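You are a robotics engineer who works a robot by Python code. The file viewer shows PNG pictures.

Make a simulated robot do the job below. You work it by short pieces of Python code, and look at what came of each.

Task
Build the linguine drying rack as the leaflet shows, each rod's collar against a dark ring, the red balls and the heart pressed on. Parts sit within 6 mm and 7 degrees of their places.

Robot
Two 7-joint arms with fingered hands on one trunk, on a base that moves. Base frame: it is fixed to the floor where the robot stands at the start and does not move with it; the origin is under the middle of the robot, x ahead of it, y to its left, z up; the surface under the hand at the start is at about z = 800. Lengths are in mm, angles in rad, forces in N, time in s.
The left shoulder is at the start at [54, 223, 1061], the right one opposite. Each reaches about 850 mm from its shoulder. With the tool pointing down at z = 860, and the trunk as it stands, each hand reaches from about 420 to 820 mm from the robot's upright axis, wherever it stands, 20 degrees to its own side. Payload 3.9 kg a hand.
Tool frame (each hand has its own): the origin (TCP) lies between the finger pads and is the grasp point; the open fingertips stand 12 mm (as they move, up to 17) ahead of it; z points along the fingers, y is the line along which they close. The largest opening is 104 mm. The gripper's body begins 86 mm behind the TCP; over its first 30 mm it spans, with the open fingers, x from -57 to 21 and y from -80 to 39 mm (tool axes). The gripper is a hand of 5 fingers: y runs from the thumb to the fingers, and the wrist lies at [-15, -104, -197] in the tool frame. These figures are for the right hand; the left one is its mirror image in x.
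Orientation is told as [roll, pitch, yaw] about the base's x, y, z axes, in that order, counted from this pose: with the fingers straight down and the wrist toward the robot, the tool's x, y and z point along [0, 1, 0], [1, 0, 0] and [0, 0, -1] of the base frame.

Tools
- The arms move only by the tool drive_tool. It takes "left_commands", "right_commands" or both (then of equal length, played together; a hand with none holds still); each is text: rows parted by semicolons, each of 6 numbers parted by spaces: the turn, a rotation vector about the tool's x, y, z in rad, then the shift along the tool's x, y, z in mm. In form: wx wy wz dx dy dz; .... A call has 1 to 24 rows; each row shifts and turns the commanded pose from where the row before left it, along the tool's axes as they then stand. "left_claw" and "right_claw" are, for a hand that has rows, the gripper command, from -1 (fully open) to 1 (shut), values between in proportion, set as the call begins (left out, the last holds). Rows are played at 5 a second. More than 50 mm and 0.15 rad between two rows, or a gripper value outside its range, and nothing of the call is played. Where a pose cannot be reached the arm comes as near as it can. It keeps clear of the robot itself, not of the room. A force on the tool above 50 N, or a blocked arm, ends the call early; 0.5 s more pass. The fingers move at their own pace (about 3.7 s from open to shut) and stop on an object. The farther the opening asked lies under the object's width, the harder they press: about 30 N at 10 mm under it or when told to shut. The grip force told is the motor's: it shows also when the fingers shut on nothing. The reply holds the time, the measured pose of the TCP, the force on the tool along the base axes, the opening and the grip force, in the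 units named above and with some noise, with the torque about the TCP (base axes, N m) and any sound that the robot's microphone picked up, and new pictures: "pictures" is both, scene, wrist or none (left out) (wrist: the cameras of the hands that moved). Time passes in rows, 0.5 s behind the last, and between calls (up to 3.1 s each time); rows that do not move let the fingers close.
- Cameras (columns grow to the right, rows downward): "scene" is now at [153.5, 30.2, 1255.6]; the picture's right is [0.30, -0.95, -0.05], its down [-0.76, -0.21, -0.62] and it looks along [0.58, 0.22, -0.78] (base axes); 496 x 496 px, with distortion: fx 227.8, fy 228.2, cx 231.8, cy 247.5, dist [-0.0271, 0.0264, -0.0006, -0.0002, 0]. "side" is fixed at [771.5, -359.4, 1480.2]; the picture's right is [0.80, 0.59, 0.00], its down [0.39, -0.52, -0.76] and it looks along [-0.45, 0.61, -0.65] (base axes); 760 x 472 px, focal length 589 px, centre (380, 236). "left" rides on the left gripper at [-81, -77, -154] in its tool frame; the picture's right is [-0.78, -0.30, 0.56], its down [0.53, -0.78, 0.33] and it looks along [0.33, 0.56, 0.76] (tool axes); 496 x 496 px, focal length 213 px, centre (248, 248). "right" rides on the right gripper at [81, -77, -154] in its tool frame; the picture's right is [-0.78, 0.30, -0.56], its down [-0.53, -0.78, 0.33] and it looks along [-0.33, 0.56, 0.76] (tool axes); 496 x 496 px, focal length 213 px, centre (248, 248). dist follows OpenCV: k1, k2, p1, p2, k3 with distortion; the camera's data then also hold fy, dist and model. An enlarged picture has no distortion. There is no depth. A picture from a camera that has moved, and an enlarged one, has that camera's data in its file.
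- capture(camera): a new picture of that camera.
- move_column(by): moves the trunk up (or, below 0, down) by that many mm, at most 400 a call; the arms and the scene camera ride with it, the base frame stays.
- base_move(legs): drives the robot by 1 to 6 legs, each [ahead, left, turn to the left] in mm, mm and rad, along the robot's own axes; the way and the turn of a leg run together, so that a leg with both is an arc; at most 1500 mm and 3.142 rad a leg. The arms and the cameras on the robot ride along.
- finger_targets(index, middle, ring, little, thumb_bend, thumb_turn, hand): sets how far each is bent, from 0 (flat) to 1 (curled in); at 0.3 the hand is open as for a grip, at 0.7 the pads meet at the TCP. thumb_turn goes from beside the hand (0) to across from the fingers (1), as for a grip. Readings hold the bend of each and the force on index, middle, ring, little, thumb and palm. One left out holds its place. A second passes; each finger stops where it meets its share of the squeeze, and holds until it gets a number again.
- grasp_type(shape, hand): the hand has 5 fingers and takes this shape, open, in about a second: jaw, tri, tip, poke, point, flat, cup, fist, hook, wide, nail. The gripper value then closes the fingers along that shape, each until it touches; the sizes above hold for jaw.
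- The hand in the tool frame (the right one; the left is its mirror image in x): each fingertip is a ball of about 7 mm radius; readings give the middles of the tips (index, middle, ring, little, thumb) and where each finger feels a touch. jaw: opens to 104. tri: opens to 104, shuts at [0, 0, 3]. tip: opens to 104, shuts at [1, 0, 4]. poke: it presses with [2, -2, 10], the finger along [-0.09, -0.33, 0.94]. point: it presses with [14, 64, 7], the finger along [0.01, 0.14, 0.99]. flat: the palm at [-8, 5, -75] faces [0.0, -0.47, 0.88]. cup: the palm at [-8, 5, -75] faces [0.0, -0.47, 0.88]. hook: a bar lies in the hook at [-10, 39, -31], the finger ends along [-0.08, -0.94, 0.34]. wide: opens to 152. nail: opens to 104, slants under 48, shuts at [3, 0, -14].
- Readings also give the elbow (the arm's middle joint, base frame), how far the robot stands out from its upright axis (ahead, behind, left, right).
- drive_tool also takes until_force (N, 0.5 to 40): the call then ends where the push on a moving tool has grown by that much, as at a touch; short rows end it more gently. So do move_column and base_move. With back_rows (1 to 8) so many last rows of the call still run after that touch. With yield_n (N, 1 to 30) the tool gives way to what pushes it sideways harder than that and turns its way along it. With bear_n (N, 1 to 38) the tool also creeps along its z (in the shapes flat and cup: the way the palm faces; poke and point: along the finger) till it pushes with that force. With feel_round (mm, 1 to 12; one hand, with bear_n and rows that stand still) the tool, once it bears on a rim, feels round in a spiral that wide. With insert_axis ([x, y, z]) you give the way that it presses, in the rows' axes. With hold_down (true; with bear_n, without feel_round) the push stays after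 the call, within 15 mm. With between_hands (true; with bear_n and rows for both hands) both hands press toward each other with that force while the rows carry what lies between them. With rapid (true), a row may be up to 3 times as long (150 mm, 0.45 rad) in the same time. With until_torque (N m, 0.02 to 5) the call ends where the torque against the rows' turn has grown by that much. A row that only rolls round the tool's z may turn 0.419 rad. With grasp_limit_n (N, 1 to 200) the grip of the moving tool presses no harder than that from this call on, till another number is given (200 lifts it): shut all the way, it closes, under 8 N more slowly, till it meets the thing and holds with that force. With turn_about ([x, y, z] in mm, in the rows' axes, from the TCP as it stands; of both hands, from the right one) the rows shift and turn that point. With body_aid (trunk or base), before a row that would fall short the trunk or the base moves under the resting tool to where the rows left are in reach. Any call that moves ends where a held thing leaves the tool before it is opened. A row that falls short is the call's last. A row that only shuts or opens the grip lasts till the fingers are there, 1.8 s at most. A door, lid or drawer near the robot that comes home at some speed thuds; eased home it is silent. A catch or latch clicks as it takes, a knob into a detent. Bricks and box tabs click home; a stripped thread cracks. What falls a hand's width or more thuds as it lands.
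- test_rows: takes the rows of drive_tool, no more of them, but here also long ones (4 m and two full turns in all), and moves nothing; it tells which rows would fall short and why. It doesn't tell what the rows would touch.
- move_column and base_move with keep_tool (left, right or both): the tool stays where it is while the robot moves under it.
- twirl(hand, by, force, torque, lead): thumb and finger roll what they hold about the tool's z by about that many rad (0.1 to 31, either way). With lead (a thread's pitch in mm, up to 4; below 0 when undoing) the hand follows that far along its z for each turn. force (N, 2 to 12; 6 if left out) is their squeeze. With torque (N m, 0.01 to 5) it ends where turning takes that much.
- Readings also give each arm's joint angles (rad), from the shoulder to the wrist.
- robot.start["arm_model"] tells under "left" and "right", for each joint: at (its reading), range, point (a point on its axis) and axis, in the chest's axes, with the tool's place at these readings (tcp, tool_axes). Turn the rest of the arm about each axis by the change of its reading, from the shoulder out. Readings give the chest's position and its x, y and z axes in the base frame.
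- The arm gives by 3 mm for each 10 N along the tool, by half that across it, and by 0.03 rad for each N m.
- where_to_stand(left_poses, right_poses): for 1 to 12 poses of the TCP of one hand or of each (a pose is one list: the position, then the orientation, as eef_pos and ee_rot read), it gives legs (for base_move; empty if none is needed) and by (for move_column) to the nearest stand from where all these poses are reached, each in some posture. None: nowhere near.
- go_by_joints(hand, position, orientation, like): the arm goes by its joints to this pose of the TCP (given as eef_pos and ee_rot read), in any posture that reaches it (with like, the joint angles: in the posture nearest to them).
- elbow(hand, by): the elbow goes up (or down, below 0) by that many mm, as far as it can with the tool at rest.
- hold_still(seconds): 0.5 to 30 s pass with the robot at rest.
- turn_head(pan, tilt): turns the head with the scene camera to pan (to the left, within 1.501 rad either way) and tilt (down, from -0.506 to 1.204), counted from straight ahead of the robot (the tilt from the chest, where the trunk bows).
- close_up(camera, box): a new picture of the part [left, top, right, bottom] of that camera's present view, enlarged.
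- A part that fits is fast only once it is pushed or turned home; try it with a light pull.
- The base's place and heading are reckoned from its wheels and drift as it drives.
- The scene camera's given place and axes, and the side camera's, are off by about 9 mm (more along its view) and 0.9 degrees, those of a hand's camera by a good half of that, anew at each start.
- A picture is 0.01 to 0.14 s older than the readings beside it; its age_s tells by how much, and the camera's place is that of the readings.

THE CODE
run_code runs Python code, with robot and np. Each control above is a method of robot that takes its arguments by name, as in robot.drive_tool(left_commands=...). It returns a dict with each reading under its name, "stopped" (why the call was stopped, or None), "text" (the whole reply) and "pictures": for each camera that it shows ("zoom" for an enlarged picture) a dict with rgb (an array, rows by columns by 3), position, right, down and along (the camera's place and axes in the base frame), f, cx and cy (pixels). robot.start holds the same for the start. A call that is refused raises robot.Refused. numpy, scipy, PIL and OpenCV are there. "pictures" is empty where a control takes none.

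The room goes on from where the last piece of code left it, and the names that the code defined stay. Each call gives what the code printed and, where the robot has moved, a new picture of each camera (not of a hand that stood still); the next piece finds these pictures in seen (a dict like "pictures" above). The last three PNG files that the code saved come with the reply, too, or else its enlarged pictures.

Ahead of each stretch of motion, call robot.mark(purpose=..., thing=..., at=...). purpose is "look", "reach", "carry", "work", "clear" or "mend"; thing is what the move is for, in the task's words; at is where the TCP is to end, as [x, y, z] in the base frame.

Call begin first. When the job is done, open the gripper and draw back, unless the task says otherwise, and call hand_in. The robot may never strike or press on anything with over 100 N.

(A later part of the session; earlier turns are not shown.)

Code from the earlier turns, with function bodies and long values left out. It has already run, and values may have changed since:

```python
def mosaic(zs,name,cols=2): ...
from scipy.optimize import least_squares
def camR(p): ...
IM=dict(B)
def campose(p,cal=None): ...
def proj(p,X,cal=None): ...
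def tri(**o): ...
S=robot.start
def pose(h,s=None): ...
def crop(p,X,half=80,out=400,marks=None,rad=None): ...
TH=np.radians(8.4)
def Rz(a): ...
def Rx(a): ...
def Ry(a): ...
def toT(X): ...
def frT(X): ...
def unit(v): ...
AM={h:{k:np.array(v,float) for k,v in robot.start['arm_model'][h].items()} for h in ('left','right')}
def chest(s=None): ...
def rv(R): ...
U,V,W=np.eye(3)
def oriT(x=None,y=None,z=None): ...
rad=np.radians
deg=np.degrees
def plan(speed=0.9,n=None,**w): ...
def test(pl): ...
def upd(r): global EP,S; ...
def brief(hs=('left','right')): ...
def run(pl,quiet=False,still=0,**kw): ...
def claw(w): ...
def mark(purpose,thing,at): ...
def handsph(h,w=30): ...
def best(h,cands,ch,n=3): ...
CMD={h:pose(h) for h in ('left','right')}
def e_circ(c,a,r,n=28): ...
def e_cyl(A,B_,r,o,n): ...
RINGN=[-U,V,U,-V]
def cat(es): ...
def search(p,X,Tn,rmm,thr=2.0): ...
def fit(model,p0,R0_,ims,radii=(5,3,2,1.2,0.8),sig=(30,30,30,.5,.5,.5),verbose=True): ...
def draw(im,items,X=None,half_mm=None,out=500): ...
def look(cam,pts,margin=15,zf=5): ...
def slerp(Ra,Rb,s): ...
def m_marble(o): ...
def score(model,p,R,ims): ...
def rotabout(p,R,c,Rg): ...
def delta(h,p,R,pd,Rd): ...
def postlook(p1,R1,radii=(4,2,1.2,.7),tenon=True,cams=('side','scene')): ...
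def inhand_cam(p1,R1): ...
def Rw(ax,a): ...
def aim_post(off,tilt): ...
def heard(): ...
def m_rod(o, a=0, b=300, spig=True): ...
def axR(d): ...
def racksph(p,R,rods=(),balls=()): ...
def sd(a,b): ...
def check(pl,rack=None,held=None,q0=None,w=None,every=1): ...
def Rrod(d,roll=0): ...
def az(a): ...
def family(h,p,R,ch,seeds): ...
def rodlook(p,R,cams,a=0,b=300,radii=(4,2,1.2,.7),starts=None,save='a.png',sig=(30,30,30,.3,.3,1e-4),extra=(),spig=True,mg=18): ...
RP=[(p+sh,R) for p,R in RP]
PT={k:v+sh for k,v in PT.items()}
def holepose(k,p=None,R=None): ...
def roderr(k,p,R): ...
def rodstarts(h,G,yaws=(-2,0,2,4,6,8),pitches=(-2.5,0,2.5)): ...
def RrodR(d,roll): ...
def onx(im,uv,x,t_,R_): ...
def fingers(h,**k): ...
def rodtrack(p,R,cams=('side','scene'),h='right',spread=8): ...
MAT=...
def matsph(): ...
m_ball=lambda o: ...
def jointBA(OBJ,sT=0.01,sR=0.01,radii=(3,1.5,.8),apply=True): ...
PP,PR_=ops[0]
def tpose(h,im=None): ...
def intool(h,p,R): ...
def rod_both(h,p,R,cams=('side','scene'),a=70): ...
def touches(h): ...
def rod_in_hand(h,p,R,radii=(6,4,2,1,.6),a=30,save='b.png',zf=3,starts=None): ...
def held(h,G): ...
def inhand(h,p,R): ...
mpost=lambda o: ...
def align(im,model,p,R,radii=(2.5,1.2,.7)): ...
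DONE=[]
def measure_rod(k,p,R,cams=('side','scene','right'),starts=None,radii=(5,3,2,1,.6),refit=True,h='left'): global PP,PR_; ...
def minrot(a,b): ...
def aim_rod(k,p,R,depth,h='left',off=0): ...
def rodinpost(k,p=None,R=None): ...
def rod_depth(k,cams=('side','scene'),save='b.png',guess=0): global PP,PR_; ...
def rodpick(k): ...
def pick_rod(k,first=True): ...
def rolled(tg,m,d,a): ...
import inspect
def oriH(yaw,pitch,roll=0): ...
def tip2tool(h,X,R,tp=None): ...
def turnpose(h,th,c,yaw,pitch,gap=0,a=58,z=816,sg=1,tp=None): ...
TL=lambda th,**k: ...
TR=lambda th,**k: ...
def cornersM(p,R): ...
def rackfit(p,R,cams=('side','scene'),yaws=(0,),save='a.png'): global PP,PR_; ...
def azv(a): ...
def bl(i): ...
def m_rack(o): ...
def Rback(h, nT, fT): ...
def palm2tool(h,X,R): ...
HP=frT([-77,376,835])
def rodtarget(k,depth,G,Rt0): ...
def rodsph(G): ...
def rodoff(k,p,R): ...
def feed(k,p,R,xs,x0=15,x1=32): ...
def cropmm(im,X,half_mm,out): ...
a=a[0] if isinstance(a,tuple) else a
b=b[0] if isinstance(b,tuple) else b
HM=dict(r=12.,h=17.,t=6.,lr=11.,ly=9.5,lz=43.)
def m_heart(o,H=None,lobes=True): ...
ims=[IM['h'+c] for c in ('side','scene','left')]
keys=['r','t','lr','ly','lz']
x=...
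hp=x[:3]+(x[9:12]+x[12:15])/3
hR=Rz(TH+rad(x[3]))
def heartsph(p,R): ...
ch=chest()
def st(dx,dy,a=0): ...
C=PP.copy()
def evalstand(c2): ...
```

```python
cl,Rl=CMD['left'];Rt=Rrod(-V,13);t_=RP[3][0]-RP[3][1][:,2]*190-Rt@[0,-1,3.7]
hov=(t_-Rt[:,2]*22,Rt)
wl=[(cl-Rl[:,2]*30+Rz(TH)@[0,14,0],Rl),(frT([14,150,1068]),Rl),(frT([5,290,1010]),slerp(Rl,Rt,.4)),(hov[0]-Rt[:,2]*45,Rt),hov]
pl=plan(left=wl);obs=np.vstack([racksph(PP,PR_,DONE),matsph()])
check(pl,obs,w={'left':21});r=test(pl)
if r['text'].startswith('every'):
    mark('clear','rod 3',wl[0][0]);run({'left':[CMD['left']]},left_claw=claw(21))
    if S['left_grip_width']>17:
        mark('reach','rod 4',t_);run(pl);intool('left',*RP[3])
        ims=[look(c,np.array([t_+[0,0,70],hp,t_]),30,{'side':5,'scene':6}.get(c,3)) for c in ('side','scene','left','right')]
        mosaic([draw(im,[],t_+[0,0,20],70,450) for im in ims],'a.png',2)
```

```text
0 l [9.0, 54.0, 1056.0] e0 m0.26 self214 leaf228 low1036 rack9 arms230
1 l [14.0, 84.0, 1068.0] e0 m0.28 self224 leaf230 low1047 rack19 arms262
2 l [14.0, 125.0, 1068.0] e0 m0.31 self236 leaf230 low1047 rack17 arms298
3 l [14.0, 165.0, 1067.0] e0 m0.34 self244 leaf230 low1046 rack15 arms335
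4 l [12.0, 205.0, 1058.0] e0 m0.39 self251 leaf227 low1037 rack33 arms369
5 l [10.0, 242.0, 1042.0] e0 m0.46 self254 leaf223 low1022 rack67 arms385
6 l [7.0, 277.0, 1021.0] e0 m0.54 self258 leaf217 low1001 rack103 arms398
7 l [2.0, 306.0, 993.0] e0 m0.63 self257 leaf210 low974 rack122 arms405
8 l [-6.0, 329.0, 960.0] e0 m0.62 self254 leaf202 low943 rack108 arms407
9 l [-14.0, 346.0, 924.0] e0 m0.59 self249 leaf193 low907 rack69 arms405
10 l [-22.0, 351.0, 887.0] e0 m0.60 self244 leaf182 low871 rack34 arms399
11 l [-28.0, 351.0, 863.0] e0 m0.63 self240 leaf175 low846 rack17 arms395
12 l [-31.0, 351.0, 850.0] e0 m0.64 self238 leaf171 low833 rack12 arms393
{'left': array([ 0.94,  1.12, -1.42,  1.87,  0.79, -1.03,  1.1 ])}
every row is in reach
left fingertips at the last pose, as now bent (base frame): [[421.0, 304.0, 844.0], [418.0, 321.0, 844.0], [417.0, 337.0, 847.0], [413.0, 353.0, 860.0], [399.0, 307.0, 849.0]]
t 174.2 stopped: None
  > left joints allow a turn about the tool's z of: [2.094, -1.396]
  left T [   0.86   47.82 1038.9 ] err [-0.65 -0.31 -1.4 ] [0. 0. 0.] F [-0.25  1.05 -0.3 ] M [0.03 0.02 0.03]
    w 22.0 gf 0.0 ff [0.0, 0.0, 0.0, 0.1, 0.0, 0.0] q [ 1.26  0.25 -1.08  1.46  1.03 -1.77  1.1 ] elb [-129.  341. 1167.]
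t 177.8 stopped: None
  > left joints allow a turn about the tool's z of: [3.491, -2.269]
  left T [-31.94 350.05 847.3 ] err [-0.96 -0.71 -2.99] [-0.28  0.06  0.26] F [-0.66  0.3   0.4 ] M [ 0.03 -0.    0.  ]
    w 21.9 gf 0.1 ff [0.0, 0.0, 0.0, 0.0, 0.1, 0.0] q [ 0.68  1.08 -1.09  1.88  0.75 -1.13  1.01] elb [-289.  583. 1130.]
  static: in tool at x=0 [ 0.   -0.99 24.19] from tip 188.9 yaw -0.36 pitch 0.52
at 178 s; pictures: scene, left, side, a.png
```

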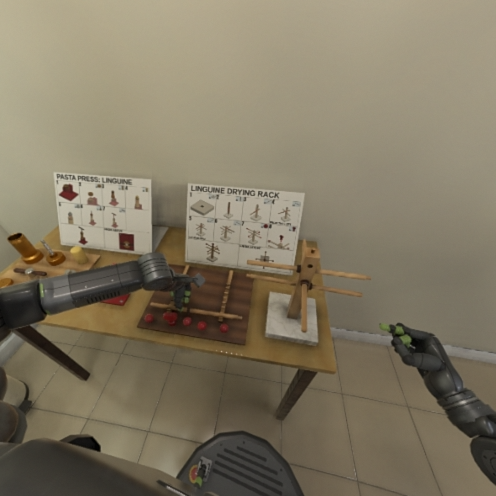

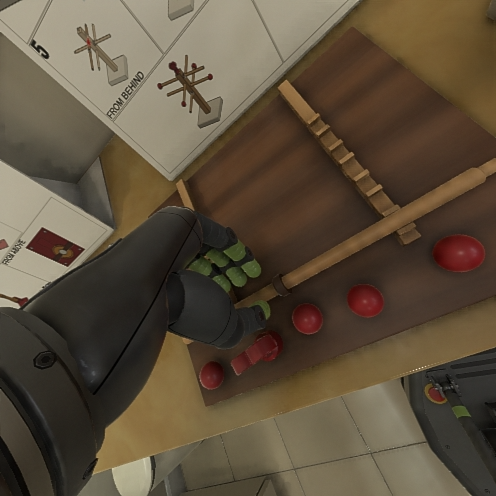

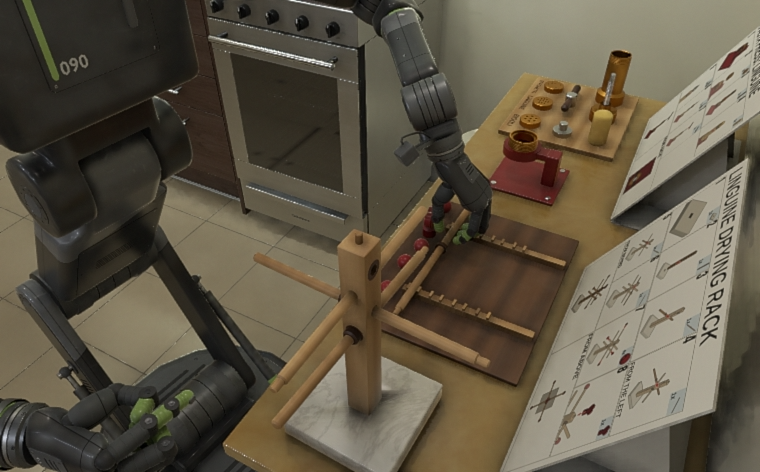

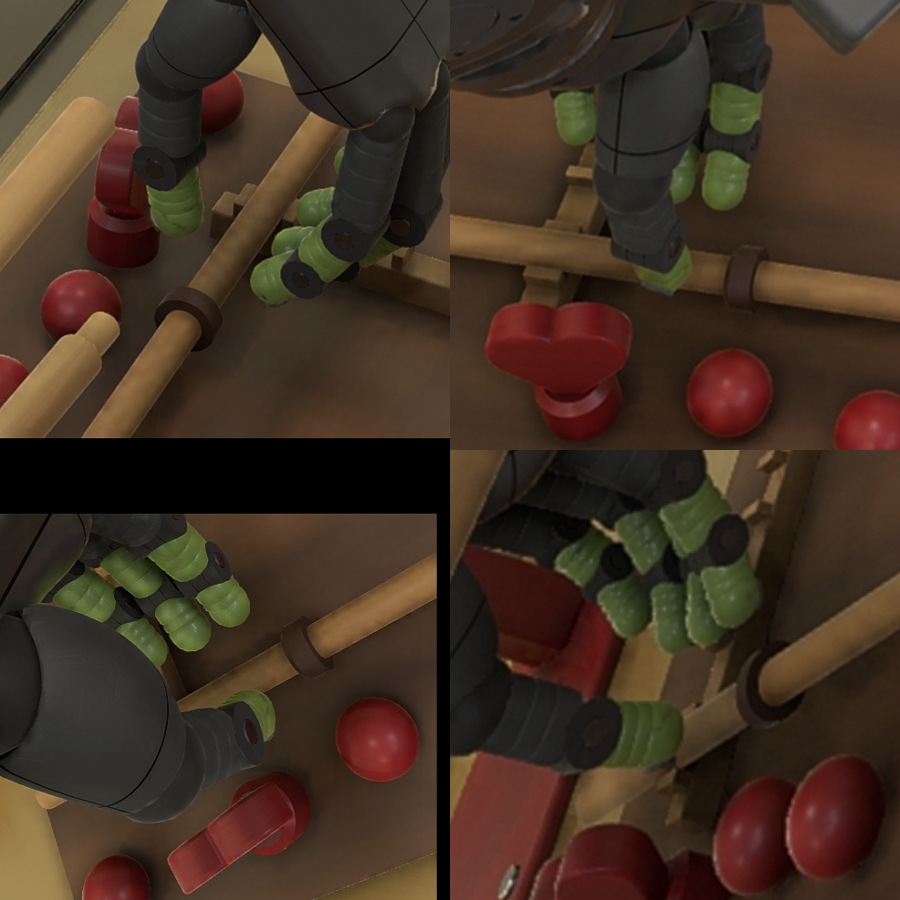

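```python
ok=pick_rod(3)
if ok:
    G=inhand('left',*RP[3]);c,Rc=CMD['left']
    m,d=holepose(3);mark('carry','rod 4',m-d*24+[0,0,3])
    run({'left':[(c+Rz(TH)@[x,0,z],Rc) for x,z in ((0,3),(0,9),(1,20),(4,33),(7,42),(8,46))]});touches('left')
    p,R=held('left',G)
    p,R,ims=rodlook(p,R,('side','scene','left'),starts=rodstarts('left',G,yaws=(-2,0,2,4,6),pitches=(-4,-2,0,2,4)))
    intool('left',p,R);G=inhand('left',p,R);MAT.pop(3,None)
```

```text
static: in tool at x=0 [ 0.   -0.99 24.19] from tip 188.9 yaw -0.36 pitch 0.52
  static: in tool at x=0 [0.   0.08 4.39] from tip 188.4 yaw -0.28 pitch 0.44
[-0.3, -0.7, -0.4] [0.0, 0.1, 0.0, 0.0, 0.0, 0.0]
t 181.2 stopped: None
  > left joints allow a turn about the tool's z of: [3.316, -2.269]
  left T [-36.1  349.25 829.6 ] err [-1.13 -2.43 -0.02] [-0.28  0.06  0.14] F [ 2.02 -0.7   0.6 ] M [ 0.02  0.01 -0.08]
    w 8.4 gf 7.1 ff [3.2, 2.6, 2.6, 0.0, 6.5, 0.0] q [ 0.64  1.07 -1.1   1.85  0.71 -1.09  1.02] elb [-292.  582. 1126.]
[[-5.9, 10.3, 4.4], [11.0, 9.9, 4.4], [26.9, 9.9, 0.9], [43.0, 6.9, -12.4], [0.1, -12.7, 3.1]] ['left_touch: [[-6.3, 5.1, 3.0], [10.5, 4.8, 4.1], [27.1, 5.9, 2.2], -, [0.7, -6.5, 3.2]]']
  static: in tool at x=0 [ 0.   -0.52  4.19] from tip 188.1 yaw -0.13 pitch 0.38
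t 182.9 stopped: None
  > left joints allow a turn about the tool's z of: [3.491, -2.269]
  left T [-27.35 349.68 873.9 ] err [-0.38 -2.   -1.72] [-0.28  0.06  0.26] F [ 0.22 -0.54  0.2 ] M [ 0.02 -0.03 -0.01]
    w 7.9 gf 7.8 ff [3.8, 2.0, 0.8, 0.0, 6.4, 0.1] q [ 0.71  1.1  -1.05  1.91  0.8  -1.19  0.98] elb [-288.  585. 1140.]
[[-5.9, 10.3, 4.4], [11.0, 9.4, 4.5], [26.5, 8.1, 0.7], [43.0, 6.9, -12.4], [-0.9, -12.5, 2.7]] ['left_touch: [[-7.0, 4.5, 3.6], [11.3, 4.3, 2.9], [27.2, 1.6, 1.9], -, [-0.5, -6.6, 3.6]]']
  scores [np.float64(0.59), np.float64(0.59), np.float64(0.59), np.float64(0.59), np.float64(0.59), np.float64(0.59), np.float64(0.59), np.float64(0.59), np.float64(0.59), np.float64(0.58), np.float64(0.58), np.float64(0.58), np.float64(0.58), np.float64(0.58), np.float64(0.3), np.float64(0.3), np.float64(0.3), np.float64(0.25), np.float64(0.19), np.float64(0.14), np.float64(0.12), np.float64(0.12), np.float64(0.12), np.float64(0.11), np.float64(0.1)]
  fit [('side', 144, 0.14), ('scene', 185, 0.17), ('left', 125, 0.2)] d [ 0.02 -0.07  0.04] [ 0.02  0.01 -0.  ]
  static: in tool at x=0 [ 0.   -1.41  3.17] from tip 188.6 yaw 5.36 pitch 0.44
at 183 s; pictures: scene, left, side, a.png
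```

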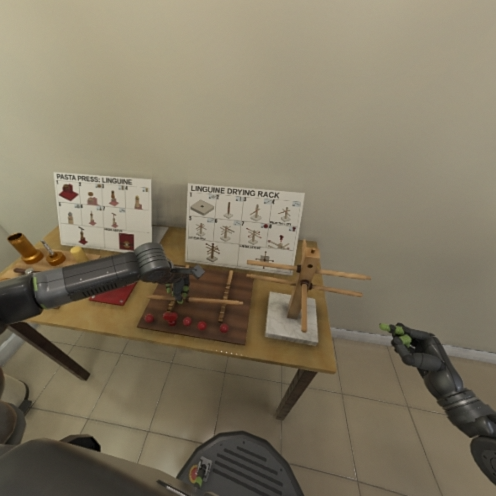

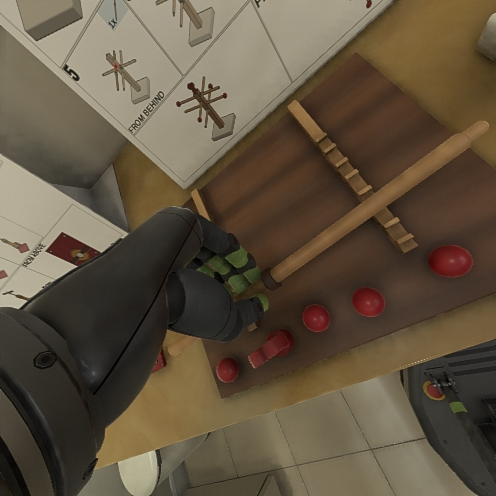

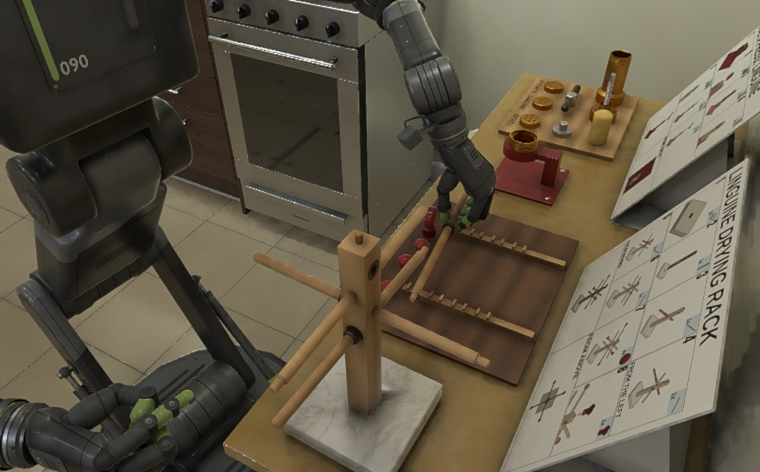

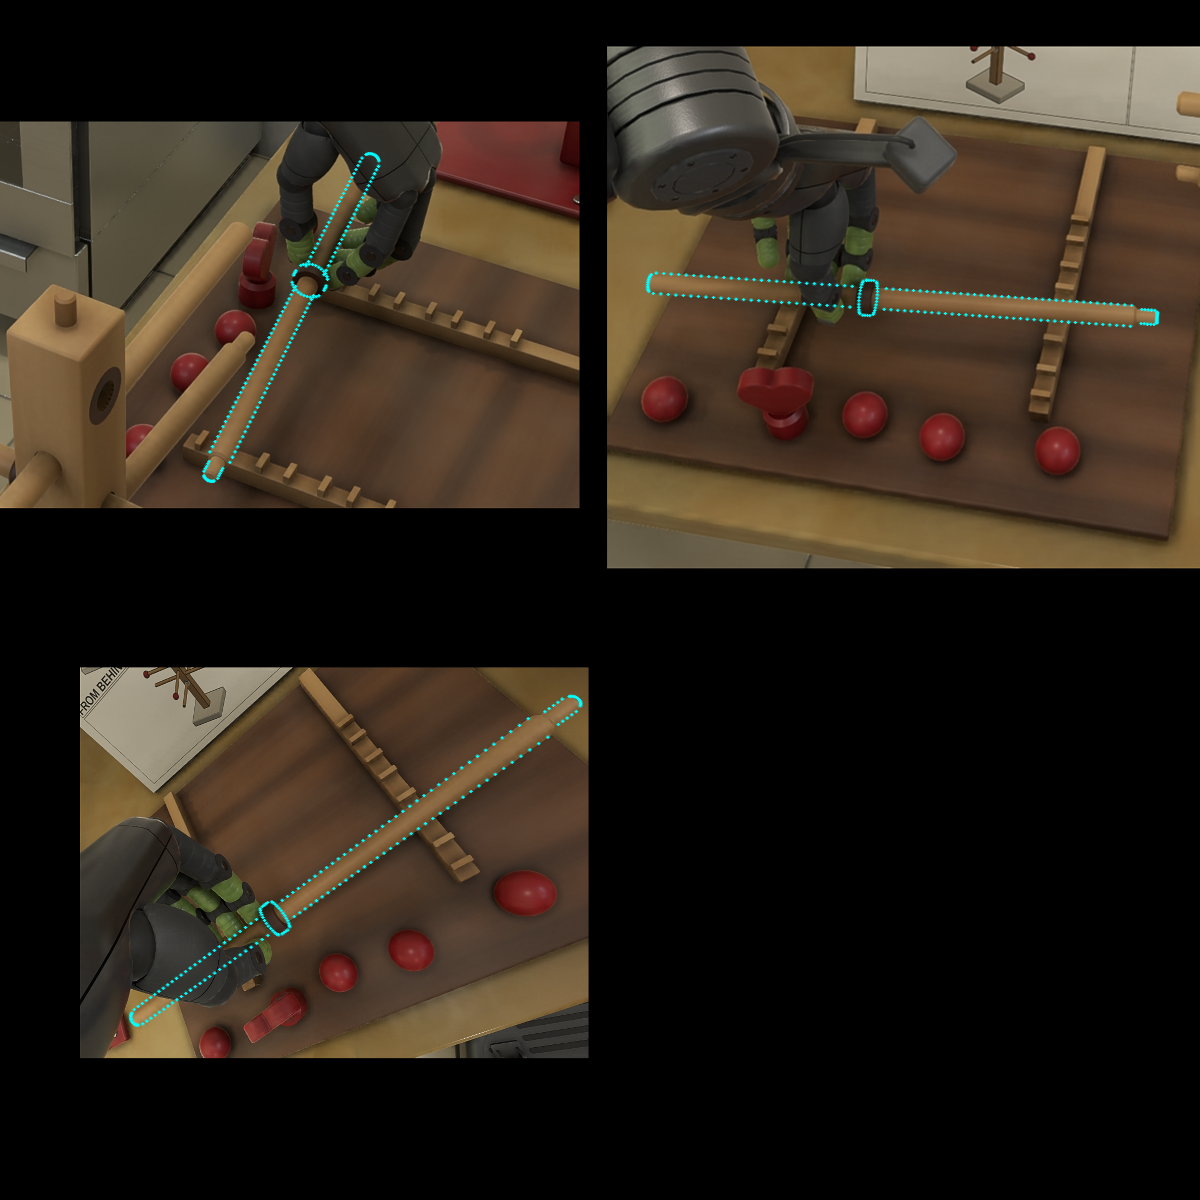

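```python
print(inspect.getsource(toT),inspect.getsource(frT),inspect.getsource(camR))
def ballfit(c0,cams,ims=None,radii=(3,2,1,.5),verbose=True):
    ims=ims or [look(c,c0,22,{'side':6,'scene':6}.get(c,3.5)) for c in cams]
    return fit(m_ball,c0,np.eye(3),ims,radii,sig=(20,20,20,1e-5,1e-5,1e-5),verbose=verbose)[0],ims
BP={}
for b in ('b1','b2','b3','b4'):
    BP[b],_=ballfit(MAT[b][0,:3],('side','scene','left'));print(b,toT(BP[b]));MAT[b][0,:3]=BP[b]
rackfit(PP,PR_,save=None)
def sub(model,p,R,o): return [(p+P@R.T,Tn@R.T) for P,Tn in model((o-p)@R)]
def mkworld():
    items=[(m_rack,PP-WC,PR_),(m_marble,PP-WC,PR_),(m_heart,hp-WC,hR)]+[(m_ball,BP[b]-WC,np.eye(3)) for b in BP]
    return lambda o:[e for m_,p_,R_ in items for e in sub(m_,p_,R_,o)]
WC=frT([-40,180,830])
def worldpts(): return np.vstack([cornersM(PP,PR_),PP+[0,0,280],hp+[0,0,55]]+[BP[b] for b in BP])
IM['w0']=look('scene',worldpts(),20,5);mw=mkworld()
w0=fit(mw,WC,np.eye(3),[IM['w0']],(2,1,.6),sig=(20,20,.01,1e-5,1e-5,.1))
print(S['robot x, y, heading'])
upd(robot.grasp_type(shape='flat',hand='right'));touches('right')
S0=dict(S);C0_={h:CMD[h] for h in CMD}
r=upd(robot.base_move(legs=[[115,20,0]]));print(r['text'])
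```

```text
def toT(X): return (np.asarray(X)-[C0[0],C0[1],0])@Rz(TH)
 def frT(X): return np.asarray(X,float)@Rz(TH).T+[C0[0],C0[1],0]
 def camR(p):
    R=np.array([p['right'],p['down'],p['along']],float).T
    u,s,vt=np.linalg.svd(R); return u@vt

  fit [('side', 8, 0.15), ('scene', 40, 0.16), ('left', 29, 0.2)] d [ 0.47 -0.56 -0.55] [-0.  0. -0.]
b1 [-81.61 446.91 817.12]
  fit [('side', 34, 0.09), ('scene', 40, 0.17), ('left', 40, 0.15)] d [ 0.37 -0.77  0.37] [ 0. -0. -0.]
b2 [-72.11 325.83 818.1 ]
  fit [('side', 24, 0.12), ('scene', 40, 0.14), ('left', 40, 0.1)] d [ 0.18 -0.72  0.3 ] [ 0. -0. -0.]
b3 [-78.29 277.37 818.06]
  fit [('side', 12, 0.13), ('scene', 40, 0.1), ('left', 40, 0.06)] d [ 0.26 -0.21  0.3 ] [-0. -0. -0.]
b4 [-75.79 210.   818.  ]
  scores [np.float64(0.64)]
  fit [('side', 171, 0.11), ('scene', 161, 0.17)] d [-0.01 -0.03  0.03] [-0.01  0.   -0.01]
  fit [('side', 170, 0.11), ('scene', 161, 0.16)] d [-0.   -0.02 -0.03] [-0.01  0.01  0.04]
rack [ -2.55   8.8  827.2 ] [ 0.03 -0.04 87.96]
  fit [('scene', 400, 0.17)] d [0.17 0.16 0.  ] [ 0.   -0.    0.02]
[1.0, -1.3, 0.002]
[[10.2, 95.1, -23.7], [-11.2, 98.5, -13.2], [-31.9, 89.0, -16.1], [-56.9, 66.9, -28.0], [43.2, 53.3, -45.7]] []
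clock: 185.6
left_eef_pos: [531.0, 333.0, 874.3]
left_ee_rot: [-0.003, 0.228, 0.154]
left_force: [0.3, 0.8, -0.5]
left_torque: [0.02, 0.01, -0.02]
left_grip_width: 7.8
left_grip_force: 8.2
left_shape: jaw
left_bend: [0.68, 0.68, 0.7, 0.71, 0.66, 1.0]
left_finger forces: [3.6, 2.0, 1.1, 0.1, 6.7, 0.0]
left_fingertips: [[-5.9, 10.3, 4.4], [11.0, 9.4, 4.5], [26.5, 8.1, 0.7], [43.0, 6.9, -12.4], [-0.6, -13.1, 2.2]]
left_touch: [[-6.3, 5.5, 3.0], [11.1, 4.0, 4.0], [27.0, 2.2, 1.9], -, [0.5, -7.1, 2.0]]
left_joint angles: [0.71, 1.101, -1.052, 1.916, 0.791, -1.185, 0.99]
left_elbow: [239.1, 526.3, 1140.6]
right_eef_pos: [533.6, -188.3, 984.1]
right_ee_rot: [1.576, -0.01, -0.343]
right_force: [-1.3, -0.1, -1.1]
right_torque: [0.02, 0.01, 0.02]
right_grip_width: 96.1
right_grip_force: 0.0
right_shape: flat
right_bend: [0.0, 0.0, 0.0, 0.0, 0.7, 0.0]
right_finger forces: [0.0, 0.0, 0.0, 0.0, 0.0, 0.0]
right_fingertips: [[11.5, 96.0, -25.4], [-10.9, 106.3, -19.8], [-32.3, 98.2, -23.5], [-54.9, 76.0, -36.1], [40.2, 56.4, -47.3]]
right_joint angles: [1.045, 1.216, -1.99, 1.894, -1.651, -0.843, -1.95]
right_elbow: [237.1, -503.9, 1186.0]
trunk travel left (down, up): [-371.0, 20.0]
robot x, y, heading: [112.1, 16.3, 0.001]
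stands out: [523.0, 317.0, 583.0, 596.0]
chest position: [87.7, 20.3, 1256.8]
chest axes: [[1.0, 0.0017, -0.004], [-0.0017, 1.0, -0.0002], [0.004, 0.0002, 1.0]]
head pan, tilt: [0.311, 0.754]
at 186 s; pictures: scene, right, left, side, 1112_zoom.png, 1113_zoom.png, 1114_zoom.png
```

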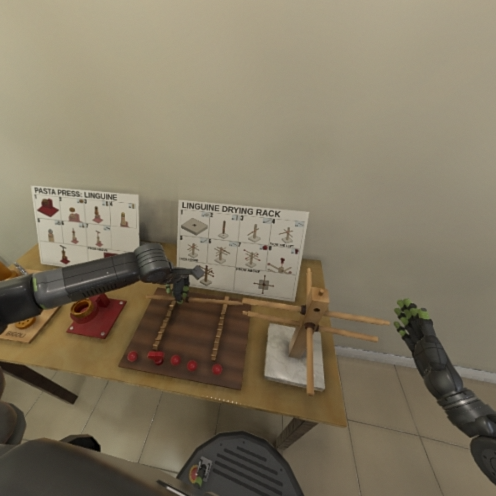

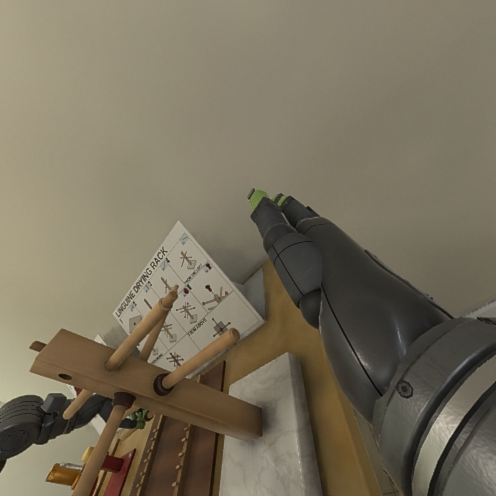

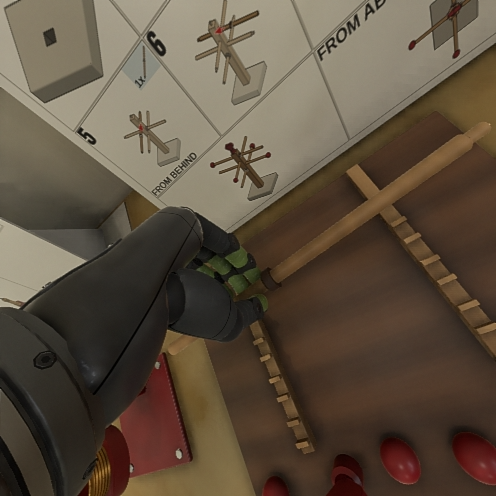

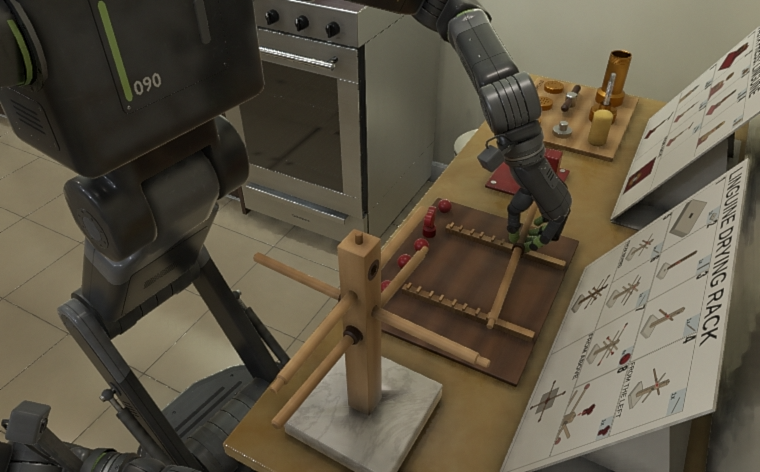

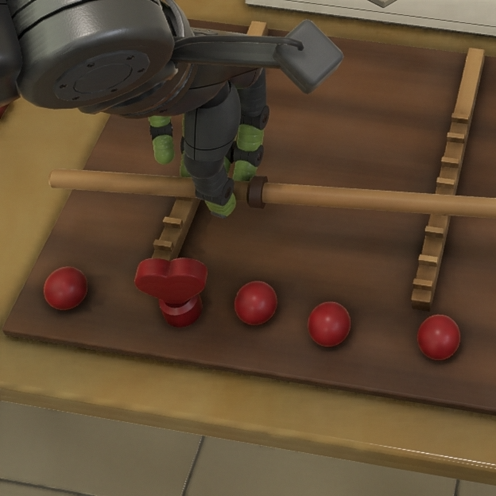

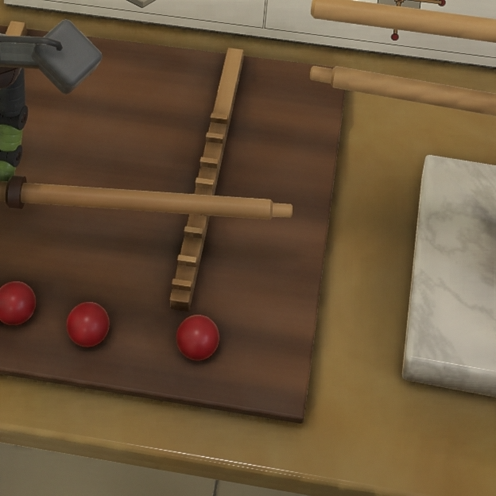

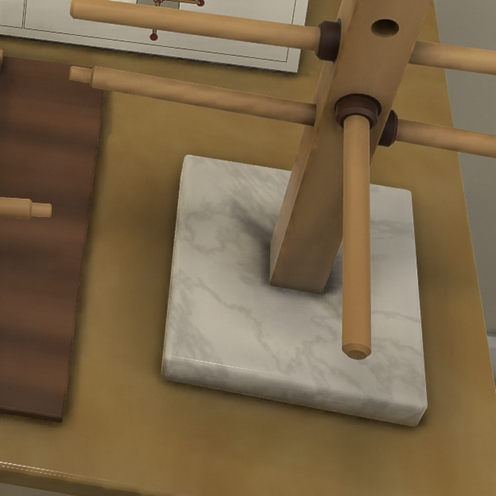

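```python
res={}
for c in ('scene','side','right','left'):
    IM['w'+c]=look(c,worldpts(),20,{'scene':5,'side':3.5}.get(c,2.2))
    res[c]=fit(mw,WC,np.eye(3),[IM['w'+c]],(6,4,2,1,.6),sig=(20,20,.01,1e-5,1e-5,.1))
    if c=='scene': fit(mw,*res[c],[IM['w'+c]],(1,.6),sig=(20,20,20,.1,.1,.1))
print(IM['wside']['position'],IM['hside']['position'])
ca,cb=chest(S0),chest();print(cb[0]-ca[0],deg(rv(cb[1]@ca[1].T)))
for h in AM: print(h,pose(h)[0]-pose(h,S0)[0],deg(rv(pose(h)[1]@pose(h,S0)[1].T)))
print(IM['wscene']['position']-IM['w0']['position'],deg(rv(camR(IM['wscene'])@camR(IM['w0']).T)))
mosaic([draw(IM['wscene'],[(mw,*res['scene'])])],'a.png',1)
```

```text
fit [('scene', 394, 0.17)] d [0.97 0.09 0.  ] [0.   0.   0.02]
  fit [('scene', 395, 0.16)] d [-0.12 -0.01  0.32] [0.01 0.04 0.01]
  fit [('side', 366, 0.15)] d [-0.08  0.05  0.  ] [ 0.    0.   -0.01]
  fit [('right', 134, 0.14)] d [-0.05 -0.02 -0.  ] [0.   0.   0.21]
  fit [('left', 122, 0.19)] d [ 1.35  0.33 -0.  ] [-0.   -0.    0.33]
[ 771.5 -359.4 1480.2] [ 771.5 -359.4 1480.2]
[116.3  20.9  -1. ] [-0.02  0.09  0.1 ]
left [113.7  22.5   0.4] [0.11 0.02 0.2 ]
right [115.   20.4  -2.1] [0.04 0.11 0.11]
[116.4  20.5  -0.1] [-0.02  0.09  0.1 ]
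at 186 s; pictures: a.png
```

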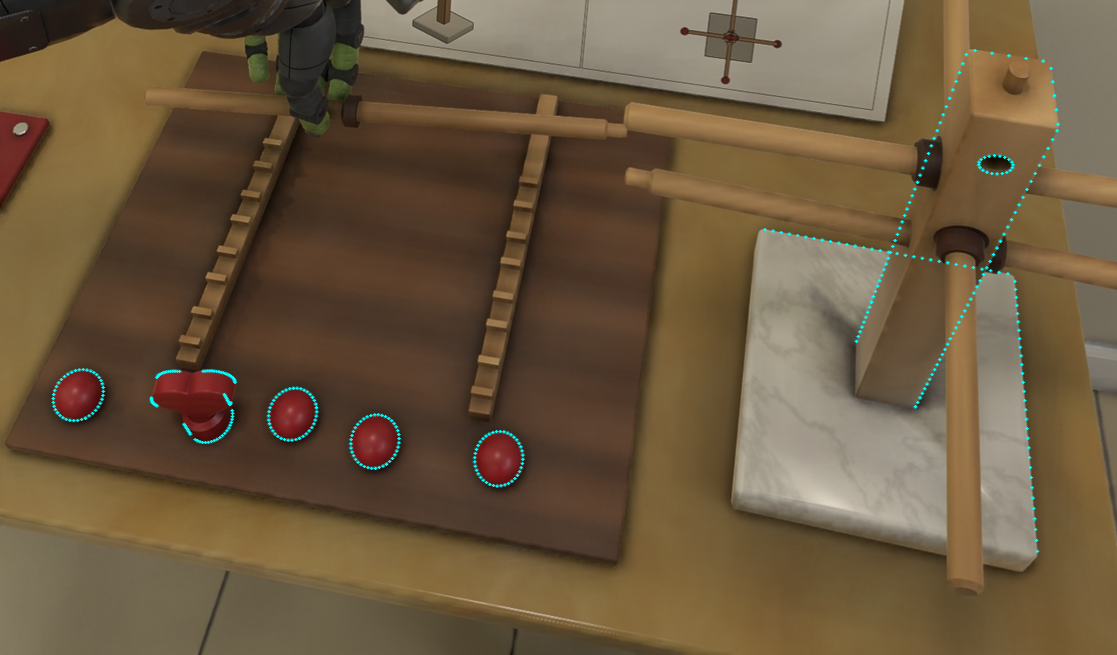

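```python
Rg=Rz(rad(.1))
for h in AM: CMD[h]=(ca[0]+[116,20.6,0]+Rg@(C0_[h][0]-ca[0]),Rg@C0_[h][1])
brief()
print({k:toT(v).round(1).tolist() for k,v in PT.items()})
p,R=held('left',G)
p,R,ims=rodlook(p,R,('side','scene','left'),starts=rodstarts('left',G,yaws=(-1.5,0,1.5),pitches=(-1.5,0,1.5)),save=None)
intool('left',p,R);G=inhand('left',p,R)
def rodway(tip,a,tilt,roll,G):
    n=azv(a)*np.cos(rad(tilt))+W*np.sin(rad(tilt));Rt0=Rrod(-azv(a),roll);Rt=minrot(Rt0@G[1][:,2],-Rz(TH)@n)@Rt0
    return np.array(tip)-Rt@G[0],Rt
m,d=holepose(3);a3=deg(np.arctan2(*(-d@Rz(TH))[[1,0]]));print(toT(m),a3)
wl=[rodway(frT([95,180,960]),88,0,10,G),rodway(frT([75,145,1052]),70,2,3,G),rodway(frT([50,70,1072]),38,5,-8,G),rodway(frT([31,22,1070]),10,4,-16,G),rodway(m-d*10,a3,1.0,-20,G)]
pl=plan(left=wl,speed=.65);obs=np.vstack([racksph(PP,PR_,DONE),matsph()])
check(pl,obs,held={'left':rodsph(G)},every=2);test(pl)
X=frT([333,-3,1064]);ims=[look(c,X,50,5) for c in ('scene','right')]
mosaic([crop(im,X,60*im['f']/np.linalg.norm(X-im['position']),500,[X,X+Rz(TH)@V*40,X-Rz(TH)@unit([150,0,260])*40]) for im in ims],'a.png',2)
```

```text
t 185.6 stopped: None
  left T [ 88.12 355.37 874.3 ] err [-2.24 -0.59 -1.32] [-0.17  0.06  0.36] F [ 0.41  0.75 -0.5 ] M [ 0.02  0.01 -0.02]
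    w 7.8 gf 8.2 ff [3.6, 2.0, 1.1, 0.1, 6.7, 0.0] q [ 0.71  1.1  -1.05  1.92  0.79 -1.19  0.99] elb [-172.  589. 1141.]
  right T [  14.54 -160.72  984.1 ] err [-1.62  1.61 -0.9 ] [-0.01 -0.65 -0.05] F [-1.3   0.09 -1.1 ] M [0.02 0.01 0.02]
    w 96.1 gf 0.0 ff [0.0, 0.0, 0.0, 0.0, 0.0, 0.0] q [ 1.04  1.22 -1.99  1.89 -1.65 -0.84 -1.95] elb [-325. -430. 1186.]
{'hFL': [-12.8, 12.3, 827.4], 'hFR': [-12.7, -10.1, 827.6], 'hBR': [9.5, -9.9, 827.7], 'hBL': [9.6, 12.4, 827.2], 'Lt': [218.1, 107.4, 871.1], 'Ll': [202.9, 139.3, 843.6], 'Lr': [202.1, 76.2, 843.9], 'Lb': [187.0, 108.0, 816.2], 'L7': [266.2, 117.3, 953.9], 'LTL': [333.1, 415.8, 1063.9], 'LBR': [178.9, -0.3, 805.9], 'LTR': [328.7, -2.7, 1063.9], 'LBL': [183.4, 416.1, 806.5], 'p2': [128.7, 260.8, 851.5], 'p4': [128.7, 201.2, 851.4], 'p1': [112.9, 290.8, 835.5], 'p3': [112.8, 231.0, 835.6], 'b1': [-82.2, 446.7, 817.6], 'b2': [-72.5, 325.9, 817.9], 'b3': [-78.7, 277.5, 817.6], 'b4': [-76.3, 209.8, 817.8], 'sBR': [76.5, 572.5, 809.4], 'sFR': [-32.4, 572.5, 809.7], 'sFL': [-32.2, 676.5, 809.7]}
  scores [np.float64(0.52), np.float64(0.52), np.float64(0.52), np.float64(0.52), np.float64(0.52), np.float64(0.52), np.float64(0.52), np.float64(0.52), np.float64(0.52)]
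  fit [('side', 146, 0.29), ('scene', 183, 0.21), ('left', 120, 0.13)] d [ 0.01 -0.03 -0.01] [ 0.01  0.   -0.  ]
  static: in tool at x=0 [ 0.   -2.25  1.6 ] from tip 188.9 yaw 4.84 pitch 0.29
[  13.41    8.05 1067.21] -2.0402238913529427
0 l [92.0, 360.0, 889.0] e0 m0.59 self239 leaf88 low874 rack98 | held: rack125 leaf103 low879 other335 arms388
2 l [101.0, 368.0, 947.0] e0 m0.54 self249 leaf108 low932 rack134 | held: rack90 leaf137 low940 other328 arms417
4 l [117.0, 358.0, 1006.0] e0 m0.53 self255 leaf124 low992 rack168 | held: rack79 leaf141 low998 other315 arms436
6 l [137.0, 329.0, 1054.0] e0 m0.56 self256 leaf129 low1040 rack191 | held: rack64 leaf133 low1041 other297 arms441
8 l [157.0, 294.0, 1072.0] e0 m0.62 self257 leaf121 low1059 rack190 | held: rack59 leaf111 low1055 other277 arms435
10 l [177.0, 252.0, 1083.0] e0 m0.69 self258 leaf111 low1070 rack184 | held: rack57 leaf87 low1062 other255 arms419
12 l [194.0, 206.0, 1090.0] e0 m0.80 self258 leaf99 low1075 rack181 | held: rack54 leaf64 low1065 other233 arms385
14 l [204.0, 158.0, 1090.0] e0 m0.91 self253 leaf88 low1076 rack158 | held: rack46 leaf46 low1067 other212 arms346
16 l [212.0, 110.0, 1089.0] e0 m0.92 self240 leaf80 low1074 rack124 | held: rack29 leaf32 low1067 other194 arms309
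18 l [216.0, 63.0, 1086.0] e0 m0.84 self225 leaf75 low1070 rack97 | held: rack16 leaf24 low1065 other177 arms273
20 l [215.0, 19.0, 1079.0] e0 m0.68 self210 leaf73 low1063 rack80 | held: rack7 leaf15 low1062 other163 arms236
22 l [212.0, -1.0, 1073.0] e0 m0.59 self203 leaf73 low1056 rack74 | held: rack5 leaf11 low1061 other157 arms218
{'left': array([ 1.26,  0.19, -0.89,  0.86,  1.77, -1.26, -1.12])}
every row is in reach
left fingertips at the last pose, as now bent (base frame): [[698.0, -13.0, 1073.0], [715.0, -11.0, 1073.0], [731.0, -8.0, 1077.0], [746.0, -3.0, 1089.0], [704.0, 10.0, 1066.0]]
at 186 s; pictures: scene, side, a.png
```

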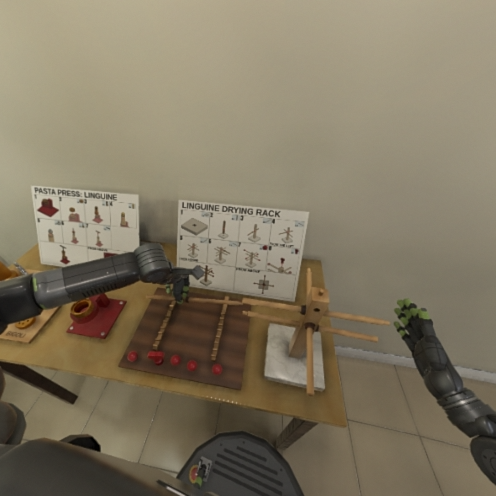

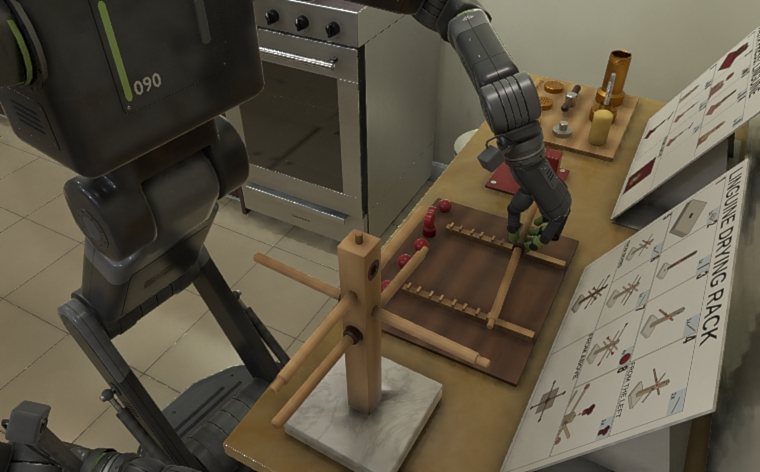

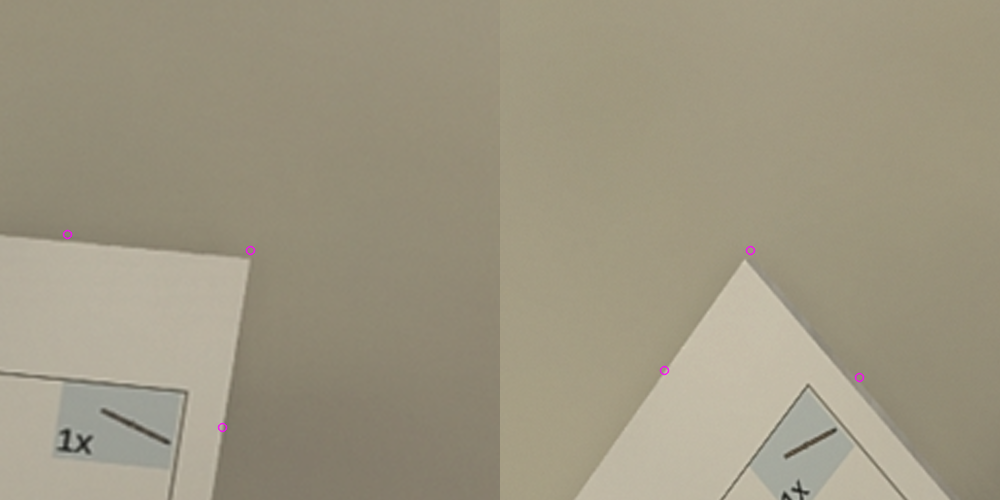

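```python
wl[-1]=rodway(m-d*10,a3,2.0,-20,G);wl[-2]=rodway(frT([31,22,1070]),10,4.5,-16,G)
mark('carry','rod 4',m-d*24+[0,0,3])
run(plan(left=wl,speed=.62));touches('left')
p,R=measure_rod(3,*held('left',G),cams=('side','scene','left','right'),starts=rodstarts('left',G,yaws=(-3,-1.5,0,1.5),pitches=(-3,-1.5,0,1.5)))
```

```text
t 191.7 stopped: None
  > left joints allow a turn about the tool's z of: [0.349, -3.142]
  left T [ 210.3    -2.22 1076.5 ] err [-1.45 -1.63  0.44] [-0.23 -0.05  0.62] F [ 0.59 -0.09  0.1 ] M [-0.02 -0.02  0.  ]
    w 6.9 gf 7.0 ff [3.2, 2.5, 0.7, 0.1, 6.3, 0.0] q [ 1.23  0.19 -0.84  0.92  1.71 -1.26 -1.09] elb [ -12.  330. 1162.]
[[-5.9, 10.3, 4.4], [11.0, 9.4, 4.5], [28.4, 8.1, -0.1], [43.0, 6.9, -12.4], [-0.1, -13.7, 2.9]] ['left_touch: [[-7.0, 4.8, 4.0], [11.1, 3.5, 3.8], [27.5, 2.6, 0.8], -, [1.4, -7.0, 3.4]]']
  post [ -1.61   8.92 827.28] [-0.07 -0.21 87.67]
  cam shifts [[-0.1, -0.4, 0.1], [0.7, -0.1, 0.5], [0.0, 0.3, -0.2], [0.6, -0.6, -1.1]]
  scores [np.float64(0.52), np.float64(0.52), np.float64(0.52), np.float64(0.52), np.float64(0.52), np.float64(0.52), np.float64(0.52), np.float64(0.52), np.float64(0.52), np.float64(0.52), np.float64(0.52), np.float64(0.33), np.float64(0.3), np.float64(0.29), np.float64(0.27), np.float64(0.27)]
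  fit [('side', 104, 0.16), ('scene', 98, 0.23), ('left', 121, 0.15), ('right', 82, 1.02)] d [-0.01 -0.01  0.05] [-0.   -0.01 -0.  ]
rod tip depth -8.3 side 3.11 up -6.71 | at mouth side 3.17 up -7.23 | angle side 0.44 up -3.58
  static: in tool at x=0 [ 0.   -1.41  3.86] from tip 188.1 yaw 3.81 pitch 1.77
at 192 s; pictures: scene, left, side, a.png
```

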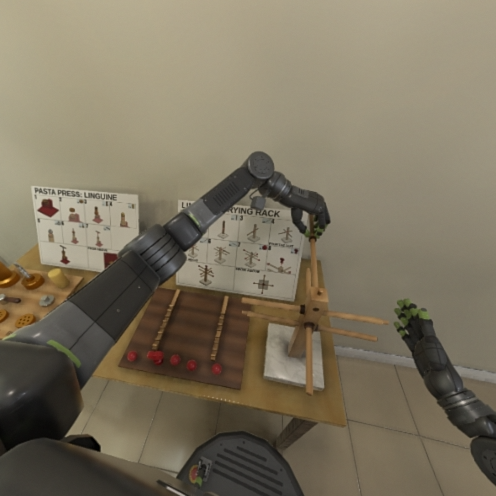

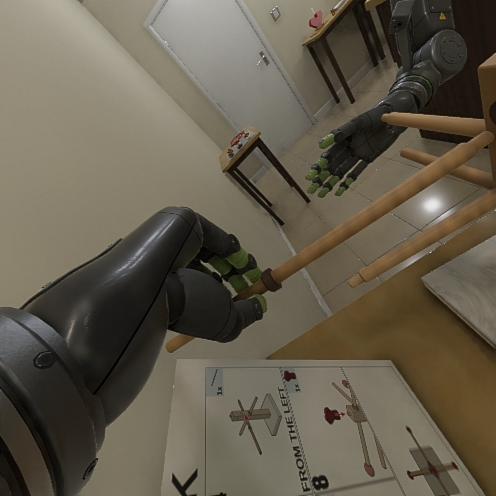

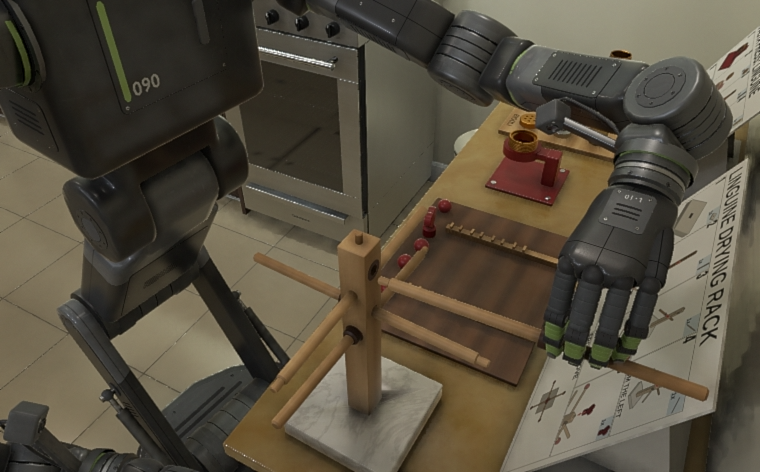

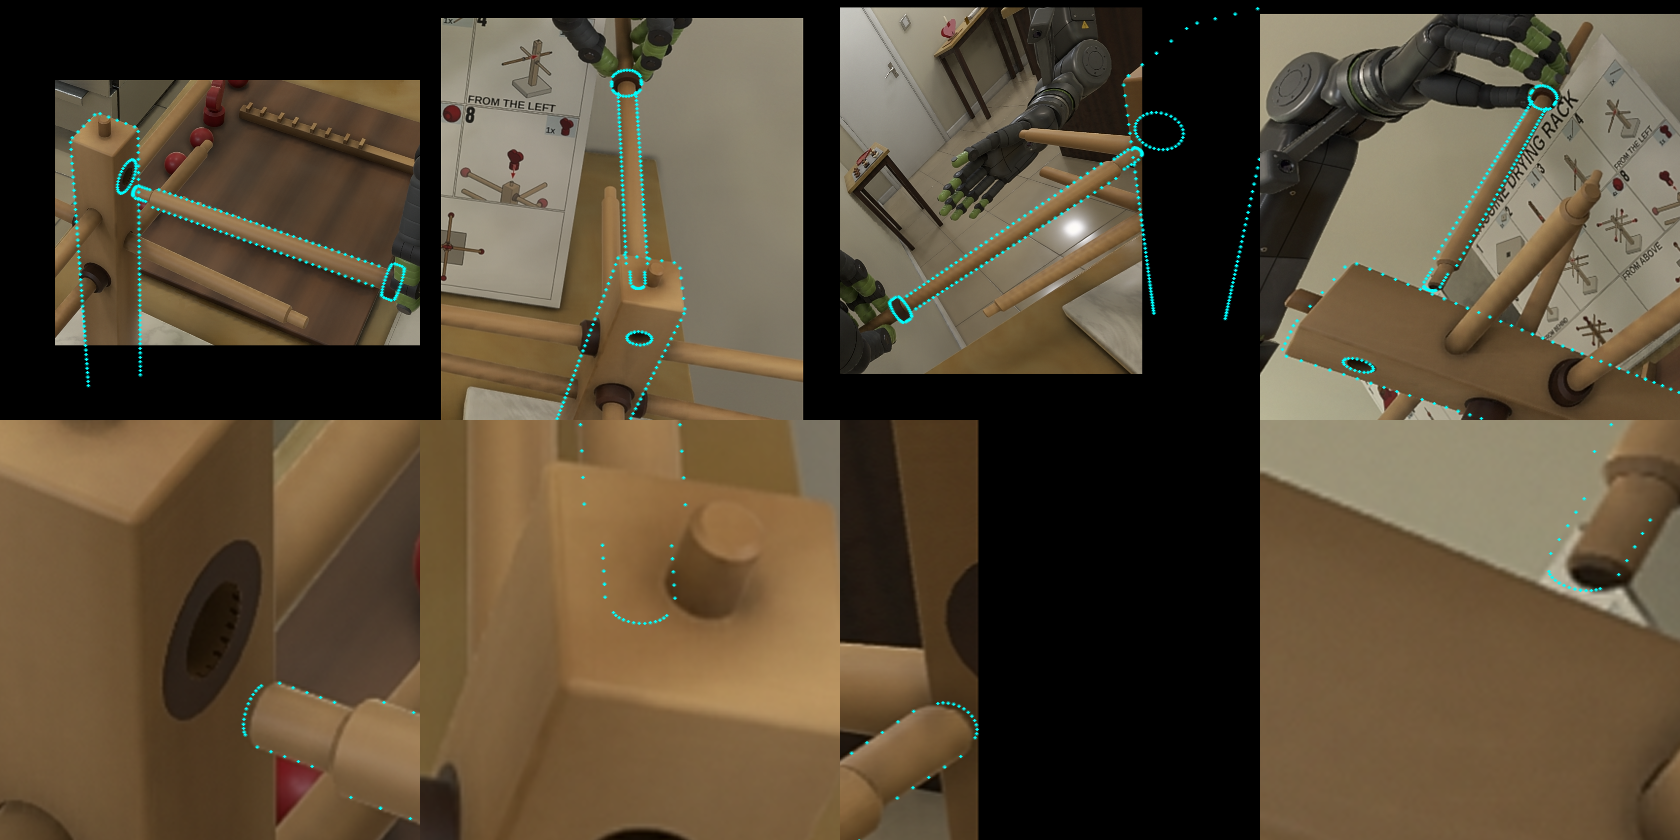

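```python
PP,PR_=frT([-2.55,8.8,827.2]),Rz(TH+rad(87.9))
p,R=measure_rod(3,p,R,cams=('side','scene','left'),refit=False)
G=inhand('left',p,R)
run(plan(left=[aim_rod(3,p,R,-3.5)],n=5),quiet=True);touches('left')
p,R=measure_rod(3,*held('left',G),cams=('side','scene','left'),refit=False,starts=rodstarts('left',G,yaws=(-1,0,1),pitches=(-1.5,0,1.5)))
```

```text
cam shifts [[0.1, -0.5, 0.2], [0.7, 0.0, 0.8], [0.2, -0.0, -0.1]]
  fit [('side', 112, 0.2), ('scene', 98, 0.23), ('left', 120, 0.09)] d [0.18 0.18 0.18] [-0.03  0.07  0.  ]
rod tip depth -8.3 side 3.39 up -6.82 | at mouth side 3.41 up -7.37 | angle side 0.17 up -3.82
  static: in tool at x=0 [ 0.   -1.35  3.93] from tip 188.3 yaw 3.75 pitch 1.82
[[-5.9, 10.3, 4.4], [11.0, 9.4, 4.5], [28.7, 7.9, 0.4], [43.0, 6.9, -12.4], [-0.1, -12.5, 1.7]] ['left_touch: [[-5.2, 4.6, 2.8], [10.8, 4.0, 3.2], [27.0, 1.2, 0.8], -, [0.4, -7.1, 3.7]]']
  cam shifts [[0.1, -0.5, 0.2], [0.7, 0.1, 0.8], [0.9, -0.2, -0.7]]
  scores [np.float64(0.61), np.float64(0.61), np.float64(0.61), np.float64(0.61), np.float64(0.61), np.float64(0.61), np.float64(0.61), np.float64(0.61), np.float64(0.61)]
  fit [('side', 108, 0.17), ('scene', 97, 0.26), ('left', 117, 0.08)] d [-0.01 -0.03  0.03] [ 0.01 -0.01  0.  ]
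rod tip depth -3.4 side -0.64 up 3.83 | at mouth side -0.64 up 3.91 | angle side 0.09 up 1.32
  static: in tool at x=0 [ 0.   -1.24  3.34] from tip 188.9 yaw 4.59 pitch 0.40
at 194 s; pictures: scene, left, side, a.png
```

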